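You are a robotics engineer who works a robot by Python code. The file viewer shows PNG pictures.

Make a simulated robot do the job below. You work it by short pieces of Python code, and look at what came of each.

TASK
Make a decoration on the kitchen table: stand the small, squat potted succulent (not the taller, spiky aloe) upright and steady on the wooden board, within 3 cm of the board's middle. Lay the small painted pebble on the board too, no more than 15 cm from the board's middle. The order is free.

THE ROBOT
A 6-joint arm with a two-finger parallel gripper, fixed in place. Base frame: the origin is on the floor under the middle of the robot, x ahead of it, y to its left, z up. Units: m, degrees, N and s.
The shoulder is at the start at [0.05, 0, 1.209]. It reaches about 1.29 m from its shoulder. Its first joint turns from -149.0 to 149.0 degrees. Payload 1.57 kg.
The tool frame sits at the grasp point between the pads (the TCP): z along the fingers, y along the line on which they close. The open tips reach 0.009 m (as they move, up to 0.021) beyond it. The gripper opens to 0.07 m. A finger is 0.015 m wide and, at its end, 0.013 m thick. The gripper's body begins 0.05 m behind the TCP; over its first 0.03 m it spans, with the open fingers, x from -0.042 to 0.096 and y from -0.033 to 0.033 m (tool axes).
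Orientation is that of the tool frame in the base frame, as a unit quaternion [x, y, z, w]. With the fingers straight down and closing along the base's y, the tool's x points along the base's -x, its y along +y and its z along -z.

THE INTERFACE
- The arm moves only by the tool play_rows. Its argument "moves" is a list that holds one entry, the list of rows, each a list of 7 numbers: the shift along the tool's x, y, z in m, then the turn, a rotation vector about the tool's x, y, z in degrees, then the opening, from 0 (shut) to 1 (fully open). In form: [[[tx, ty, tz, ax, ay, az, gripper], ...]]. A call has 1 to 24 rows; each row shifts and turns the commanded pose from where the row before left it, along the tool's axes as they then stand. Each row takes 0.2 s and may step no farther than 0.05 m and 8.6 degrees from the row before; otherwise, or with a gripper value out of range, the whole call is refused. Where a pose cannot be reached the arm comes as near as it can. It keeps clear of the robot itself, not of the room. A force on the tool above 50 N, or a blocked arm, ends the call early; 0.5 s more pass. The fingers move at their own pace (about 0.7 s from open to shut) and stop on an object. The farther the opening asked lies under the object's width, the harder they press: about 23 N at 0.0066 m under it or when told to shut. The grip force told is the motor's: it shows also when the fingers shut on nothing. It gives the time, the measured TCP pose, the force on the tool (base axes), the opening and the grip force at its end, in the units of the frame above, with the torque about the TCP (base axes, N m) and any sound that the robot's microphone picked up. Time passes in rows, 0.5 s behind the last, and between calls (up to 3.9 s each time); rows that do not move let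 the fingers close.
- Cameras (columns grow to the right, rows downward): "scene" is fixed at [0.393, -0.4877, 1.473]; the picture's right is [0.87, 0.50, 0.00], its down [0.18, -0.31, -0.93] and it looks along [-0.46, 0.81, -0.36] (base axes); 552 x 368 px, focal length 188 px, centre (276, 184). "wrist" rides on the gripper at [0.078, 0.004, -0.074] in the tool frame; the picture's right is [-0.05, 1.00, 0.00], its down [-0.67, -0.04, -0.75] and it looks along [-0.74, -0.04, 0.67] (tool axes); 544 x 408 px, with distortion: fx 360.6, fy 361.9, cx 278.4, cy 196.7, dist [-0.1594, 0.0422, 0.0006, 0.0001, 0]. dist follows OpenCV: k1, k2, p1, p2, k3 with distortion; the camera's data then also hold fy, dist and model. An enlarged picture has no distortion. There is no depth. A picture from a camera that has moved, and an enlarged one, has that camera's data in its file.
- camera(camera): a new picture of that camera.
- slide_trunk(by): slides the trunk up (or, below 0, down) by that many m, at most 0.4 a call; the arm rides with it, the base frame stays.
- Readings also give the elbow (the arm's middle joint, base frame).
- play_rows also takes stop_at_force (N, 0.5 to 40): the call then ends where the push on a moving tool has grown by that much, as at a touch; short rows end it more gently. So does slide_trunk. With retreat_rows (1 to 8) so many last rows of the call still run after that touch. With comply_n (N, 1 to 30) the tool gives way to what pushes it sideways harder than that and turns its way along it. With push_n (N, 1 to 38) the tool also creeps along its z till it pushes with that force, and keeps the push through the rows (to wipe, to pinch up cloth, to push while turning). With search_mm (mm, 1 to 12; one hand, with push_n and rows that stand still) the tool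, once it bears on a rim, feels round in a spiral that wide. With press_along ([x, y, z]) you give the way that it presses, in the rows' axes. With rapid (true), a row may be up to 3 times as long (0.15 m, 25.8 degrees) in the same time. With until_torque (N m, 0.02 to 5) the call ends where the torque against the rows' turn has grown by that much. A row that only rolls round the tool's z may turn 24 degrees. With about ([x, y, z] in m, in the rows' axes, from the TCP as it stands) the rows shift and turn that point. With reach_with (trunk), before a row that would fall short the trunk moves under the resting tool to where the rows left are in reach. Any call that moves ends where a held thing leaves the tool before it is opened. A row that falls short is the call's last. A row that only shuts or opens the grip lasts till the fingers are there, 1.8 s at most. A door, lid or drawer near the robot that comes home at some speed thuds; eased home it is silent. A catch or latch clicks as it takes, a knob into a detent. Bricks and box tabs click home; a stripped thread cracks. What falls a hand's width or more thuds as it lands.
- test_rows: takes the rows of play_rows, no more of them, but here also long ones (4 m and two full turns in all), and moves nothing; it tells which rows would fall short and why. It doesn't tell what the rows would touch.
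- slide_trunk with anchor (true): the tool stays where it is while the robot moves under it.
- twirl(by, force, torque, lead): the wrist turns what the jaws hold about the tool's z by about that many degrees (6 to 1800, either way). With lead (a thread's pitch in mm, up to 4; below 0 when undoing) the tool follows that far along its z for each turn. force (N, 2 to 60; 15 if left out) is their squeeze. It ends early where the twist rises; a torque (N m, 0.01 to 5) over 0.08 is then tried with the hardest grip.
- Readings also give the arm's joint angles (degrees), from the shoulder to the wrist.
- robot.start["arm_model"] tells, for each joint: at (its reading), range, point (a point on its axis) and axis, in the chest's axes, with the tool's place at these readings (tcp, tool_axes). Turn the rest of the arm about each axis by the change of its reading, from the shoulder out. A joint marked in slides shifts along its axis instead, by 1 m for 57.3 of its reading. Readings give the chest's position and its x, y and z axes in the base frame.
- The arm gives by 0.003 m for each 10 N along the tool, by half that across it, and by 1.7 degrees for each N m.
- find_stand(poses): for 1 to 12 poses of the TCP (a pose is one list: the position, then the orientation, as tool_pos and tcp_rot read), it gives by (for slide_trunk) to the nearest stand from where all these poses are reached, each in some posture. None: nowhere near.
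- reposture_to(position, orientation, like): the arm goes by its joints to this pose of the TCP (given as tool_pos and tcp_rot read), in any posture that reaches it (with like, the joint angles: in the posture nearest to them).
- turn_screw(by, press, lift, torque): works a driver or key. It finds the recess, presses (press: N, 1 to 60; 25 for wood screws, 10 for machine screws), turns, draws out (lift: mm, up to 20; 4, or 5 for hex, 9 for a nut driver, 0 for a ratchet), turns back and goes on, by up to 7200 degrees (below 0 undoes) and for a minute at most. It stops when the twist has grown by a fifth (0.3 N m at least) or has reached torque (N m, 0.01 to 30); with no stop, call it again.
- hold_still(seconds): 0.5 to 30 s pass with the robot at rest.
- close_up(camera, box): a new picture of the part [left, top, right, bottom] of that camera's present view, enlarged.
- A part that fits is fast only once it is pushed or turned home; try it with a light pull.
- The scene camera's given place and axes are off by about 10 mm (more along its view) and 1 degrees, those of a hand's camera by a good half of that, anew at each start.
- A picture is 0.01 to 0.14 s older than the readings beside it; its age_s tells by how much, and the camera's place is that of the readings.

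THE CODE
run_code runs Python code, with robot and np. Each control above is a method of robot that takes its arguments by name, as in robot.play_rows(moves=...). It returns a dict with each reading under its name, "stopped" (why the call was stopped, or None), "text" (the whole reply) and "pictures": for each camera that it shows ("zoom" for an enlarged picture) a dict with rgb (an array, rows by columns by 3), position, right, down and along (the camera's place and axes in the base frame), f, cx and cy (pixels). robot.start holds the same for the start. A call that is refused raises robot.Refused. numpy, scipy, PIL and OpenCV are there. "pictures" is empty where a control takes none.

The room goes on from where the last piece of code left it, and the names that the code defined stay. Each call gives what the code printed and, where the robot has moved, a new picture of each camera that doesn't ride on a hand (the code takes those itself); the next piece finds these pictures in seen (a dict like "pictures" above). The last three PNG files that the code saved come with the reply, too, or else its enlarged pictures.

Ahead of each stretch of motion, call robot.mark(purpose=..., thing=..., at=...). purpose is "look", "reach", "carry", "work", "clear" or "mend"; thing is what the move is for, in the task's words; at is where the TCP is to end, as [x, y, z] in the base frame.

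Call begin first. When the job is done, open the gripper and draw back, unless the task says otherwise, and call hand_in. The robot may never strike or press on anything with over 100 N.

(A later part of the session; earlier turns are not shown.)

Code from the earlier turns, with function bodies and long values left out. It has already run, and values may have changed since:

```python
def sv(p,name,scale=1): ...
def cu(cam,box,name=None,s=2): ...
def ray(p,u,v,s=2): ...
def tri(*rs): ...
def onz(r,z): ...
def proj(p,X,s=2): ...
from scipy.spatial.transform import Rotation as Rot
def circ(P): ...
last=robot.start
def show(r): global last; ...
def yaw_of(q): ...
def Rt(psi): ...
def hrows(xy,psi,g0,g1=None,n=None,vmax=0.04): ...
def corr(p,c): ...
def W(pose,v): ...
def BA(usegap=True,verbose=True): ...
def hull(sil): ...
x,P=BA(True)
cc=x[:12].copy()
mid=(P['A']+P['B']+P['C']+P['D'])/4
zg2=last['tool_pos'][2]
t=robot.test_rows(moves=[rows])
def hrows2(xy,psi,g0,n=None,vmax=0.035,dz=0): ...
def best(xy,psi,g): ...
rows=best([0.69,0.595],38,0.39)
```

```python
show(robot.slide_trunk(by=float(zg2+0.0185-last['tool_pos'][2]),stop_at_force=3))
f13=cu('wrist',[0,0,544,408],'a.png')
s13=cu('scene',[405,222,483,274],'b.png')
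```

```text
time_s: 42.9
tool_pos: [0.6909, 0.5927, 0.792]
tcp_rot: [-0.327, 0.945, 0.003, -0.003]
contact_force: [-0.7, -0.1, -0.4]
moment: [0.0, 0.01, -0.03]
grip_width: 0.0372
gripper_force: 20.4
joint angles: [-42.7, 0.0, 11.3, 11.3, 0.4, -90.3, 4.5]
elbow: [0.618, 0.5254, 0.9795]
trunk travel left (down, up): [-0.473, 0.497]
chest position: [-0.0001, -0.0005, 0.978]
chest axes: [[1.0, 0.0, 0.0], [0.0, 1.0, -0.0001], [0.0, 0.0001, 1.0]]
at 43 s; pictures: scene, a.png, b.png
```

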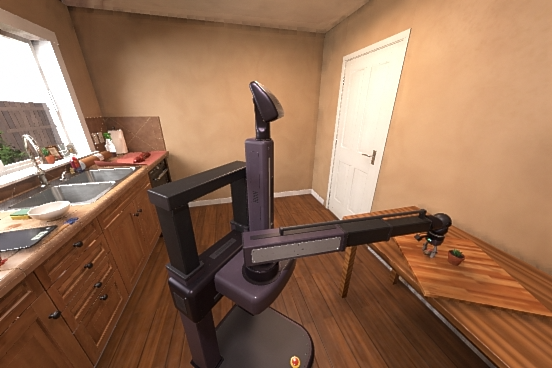

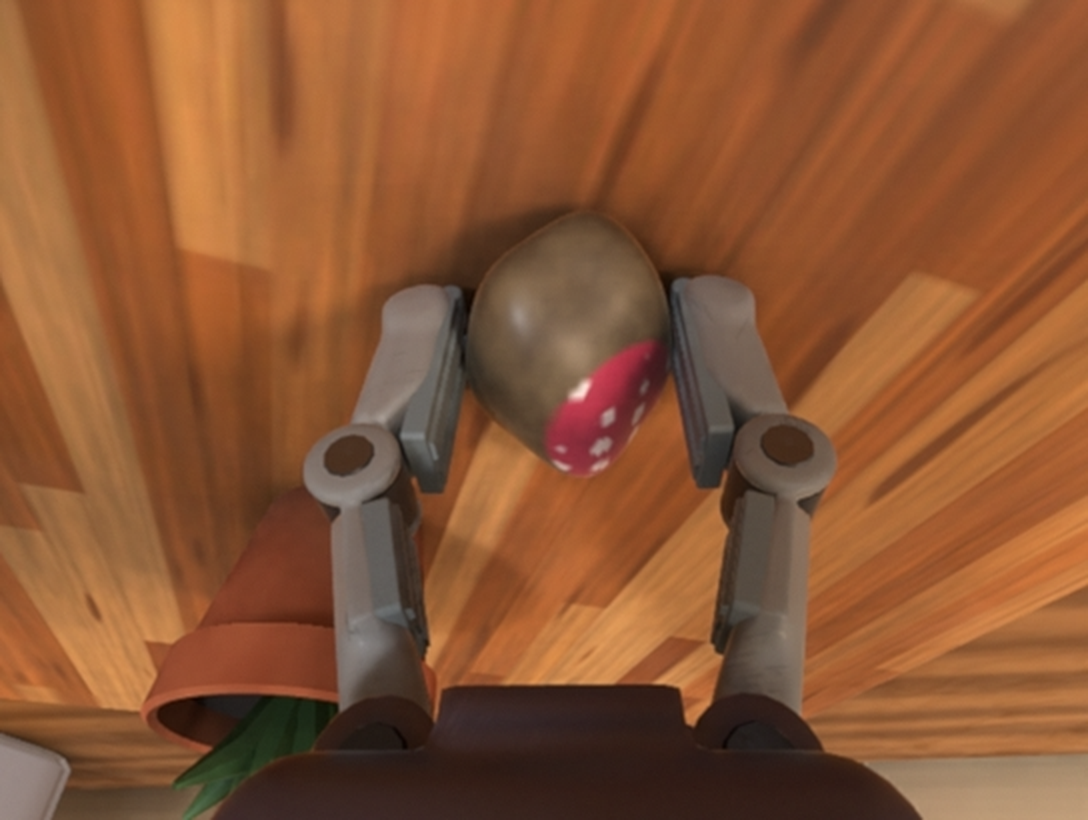

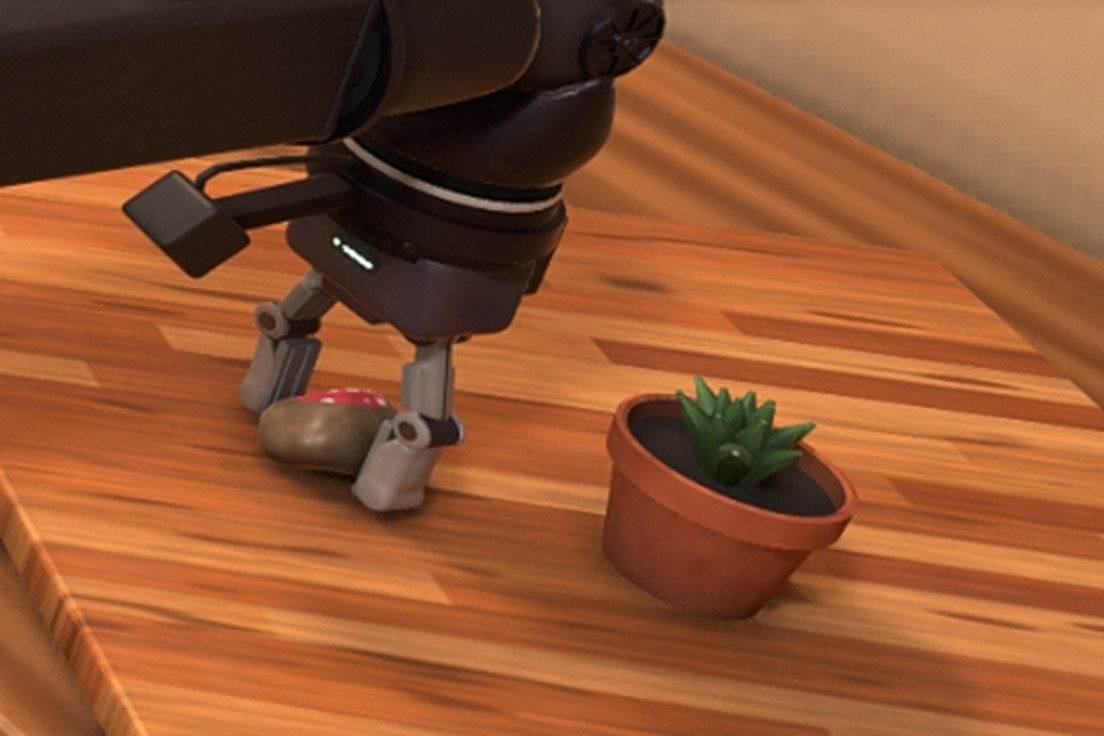

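```python
robot.mark(purpose='clear',thing='small painted pebble',at=[0.691,0.593,0.97])
show(robot.play_rows(moves=[[[0,0,0,0,0,0,0.62],[0,0,0,0,0,0,1.0]]]))
if last['grip_width']>0.06:
    show(robot.slide_trunk(by=0.18))
pose14=(last['tool_pos'],last['tcp_rot'])
f14=cu('wrist',[0,0,544,408],'a.png'); f14['pose']=pose14
s14=cu('scene',[405,228,483,280],'b.png')
s15=cu('scene',[380,210,552,325],'c.png')
```

```text
time_s: 44.1
tool_pos: [0.6908, 0.5928, 0.7922]
tcp_rot: [-0.327, 0.945, 0.003, -0.003]
contact_force: [-0.1, -0.3, 0.2]
mean force: [0.04, -0.19, -0.42]
moment: [-0.01, 0.02, -0.01]
grip_width: 0.0703
gripper_force: 0.2
joint angles: [-42.7, 0.0, 11.3, 11.3, 0.4, -90.3, 4.5]
elbow: [0.616, 0.5246, 0.9774]
joints allow a turn about the tool's z of: [160.0, -170.0]
trunk travel left (down, up): [-0.473, 0.497]
chest position: [-0.0002, -0.0005, 0.9781]
chest axes: [[1.0, 0.0, 0.0001], [0.0, 1.0, -0.0001], [-0.0001, 0.0001, 1.0]]
time_s: 46.5
tool_pos: [0.6904, 0.592, 0.9723]
tcp_rot: [-0.327, 0.945, 0.003, -0.003]
contact_force: [1.1, 0.1, 0.9]
moment: [-0.01, -0.01, 0.0]
grip_width: 0.0703
gripper_force: 0.0
joint angles: [-42.7, 0.0, 11.3, 11.3, 0.4, -90.3, 4.5]
elbow: [0.6202, 0.5254, 1.1584]
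trunk travel left (down, up): [-0.653, 0.317]
chest position: [0.0012, -0.0017, 1.1593]
chest axes: [[1.0, 0.0, 0.0], [0.0, 1.0, -0.0002], [0.0, 0.0002, 1.0]]
at 47 s; pictures: scene, a.png, b.png, c.png
```

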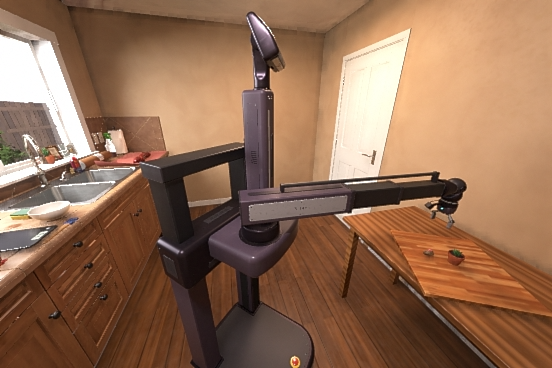

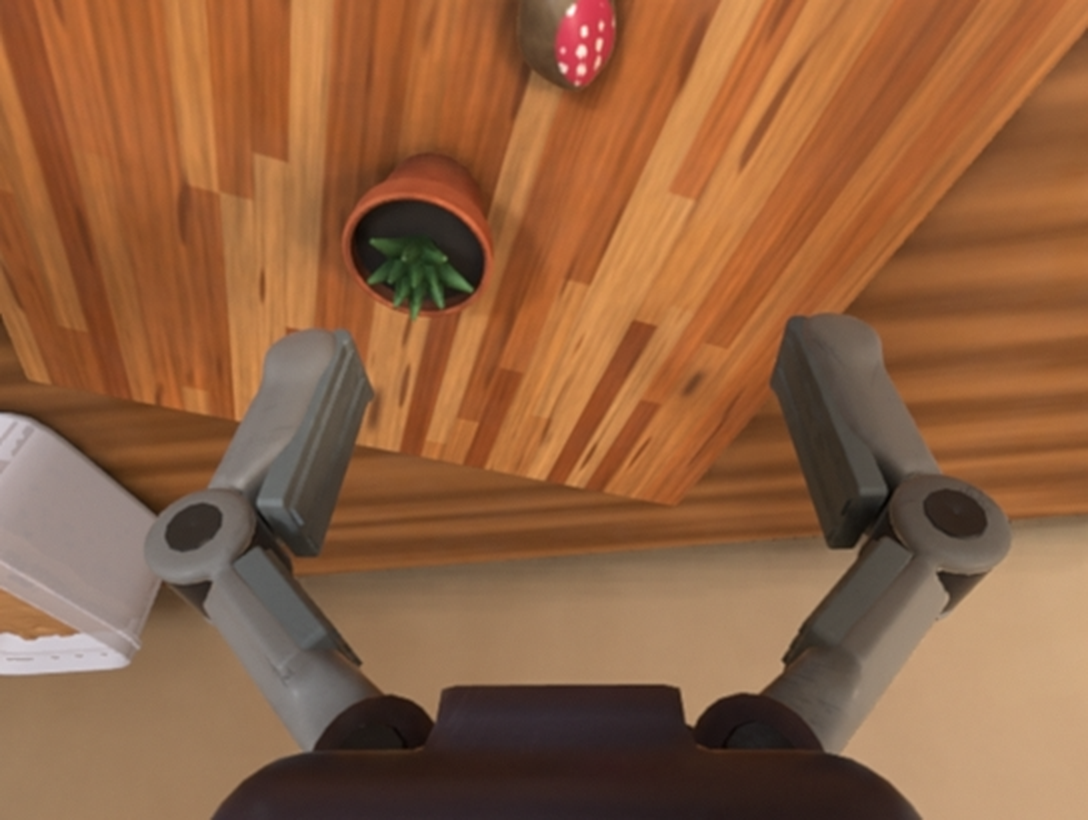

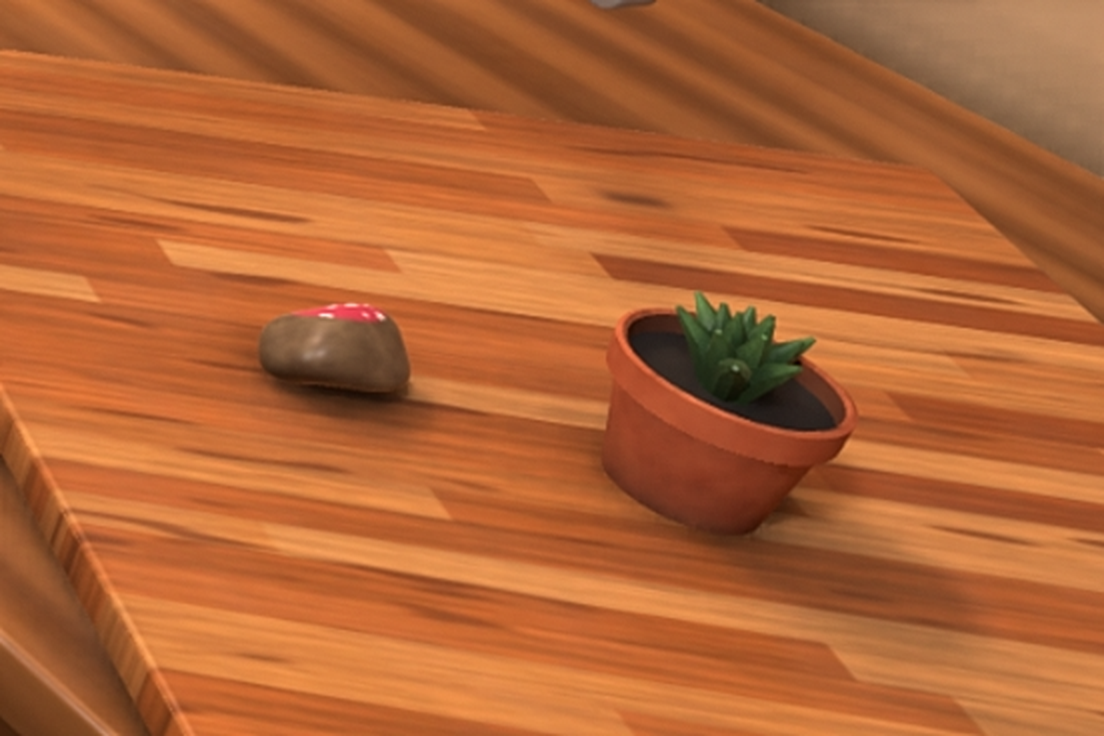

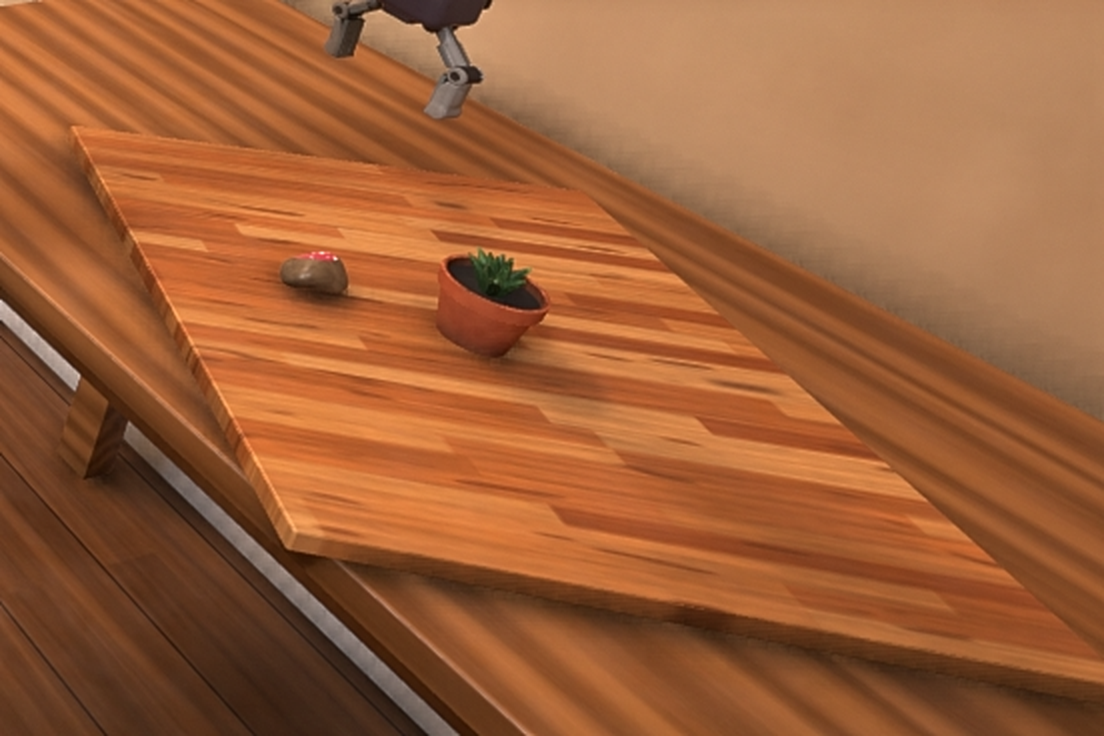

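```python
q=corr(f14,cc)
c,_=circ([onz(ray(q,*uv),0.82) for uv in [(342,243),(494,260),(360,283),(425,317),(470,303),(385,305)]])
pb,e=tri(ray(q,567,25),ray(corr(s14,cc),335,350))
print('pot',c,np.linalg.norm(c[:2]-mid[:2])); print('pebble',pb,e,np.linalg.norm(pb[:2]-mid[:2]))
print('corners',onz(ray(q,678,505),0.767),P['C'],onz(ray(q,27,380),0.767),P['D'])
```

```text
pot [0.7928 0.5888 0.0313] 0.004584416390778066
pebble [0.6936 0.5954 0.7786] [0.0013, 0.0013] 0.09634455911914934
corners [0.9256 0.8705 0.767 ] [0.9273 0.868  0.7666] [1.0602 0.4366 0.767 ] [1.0593 0.4401 0.7666]
at 47 s; pictures: none, as the robot has not moved
```

Request:
hand_in()

```text
Handed in.
```

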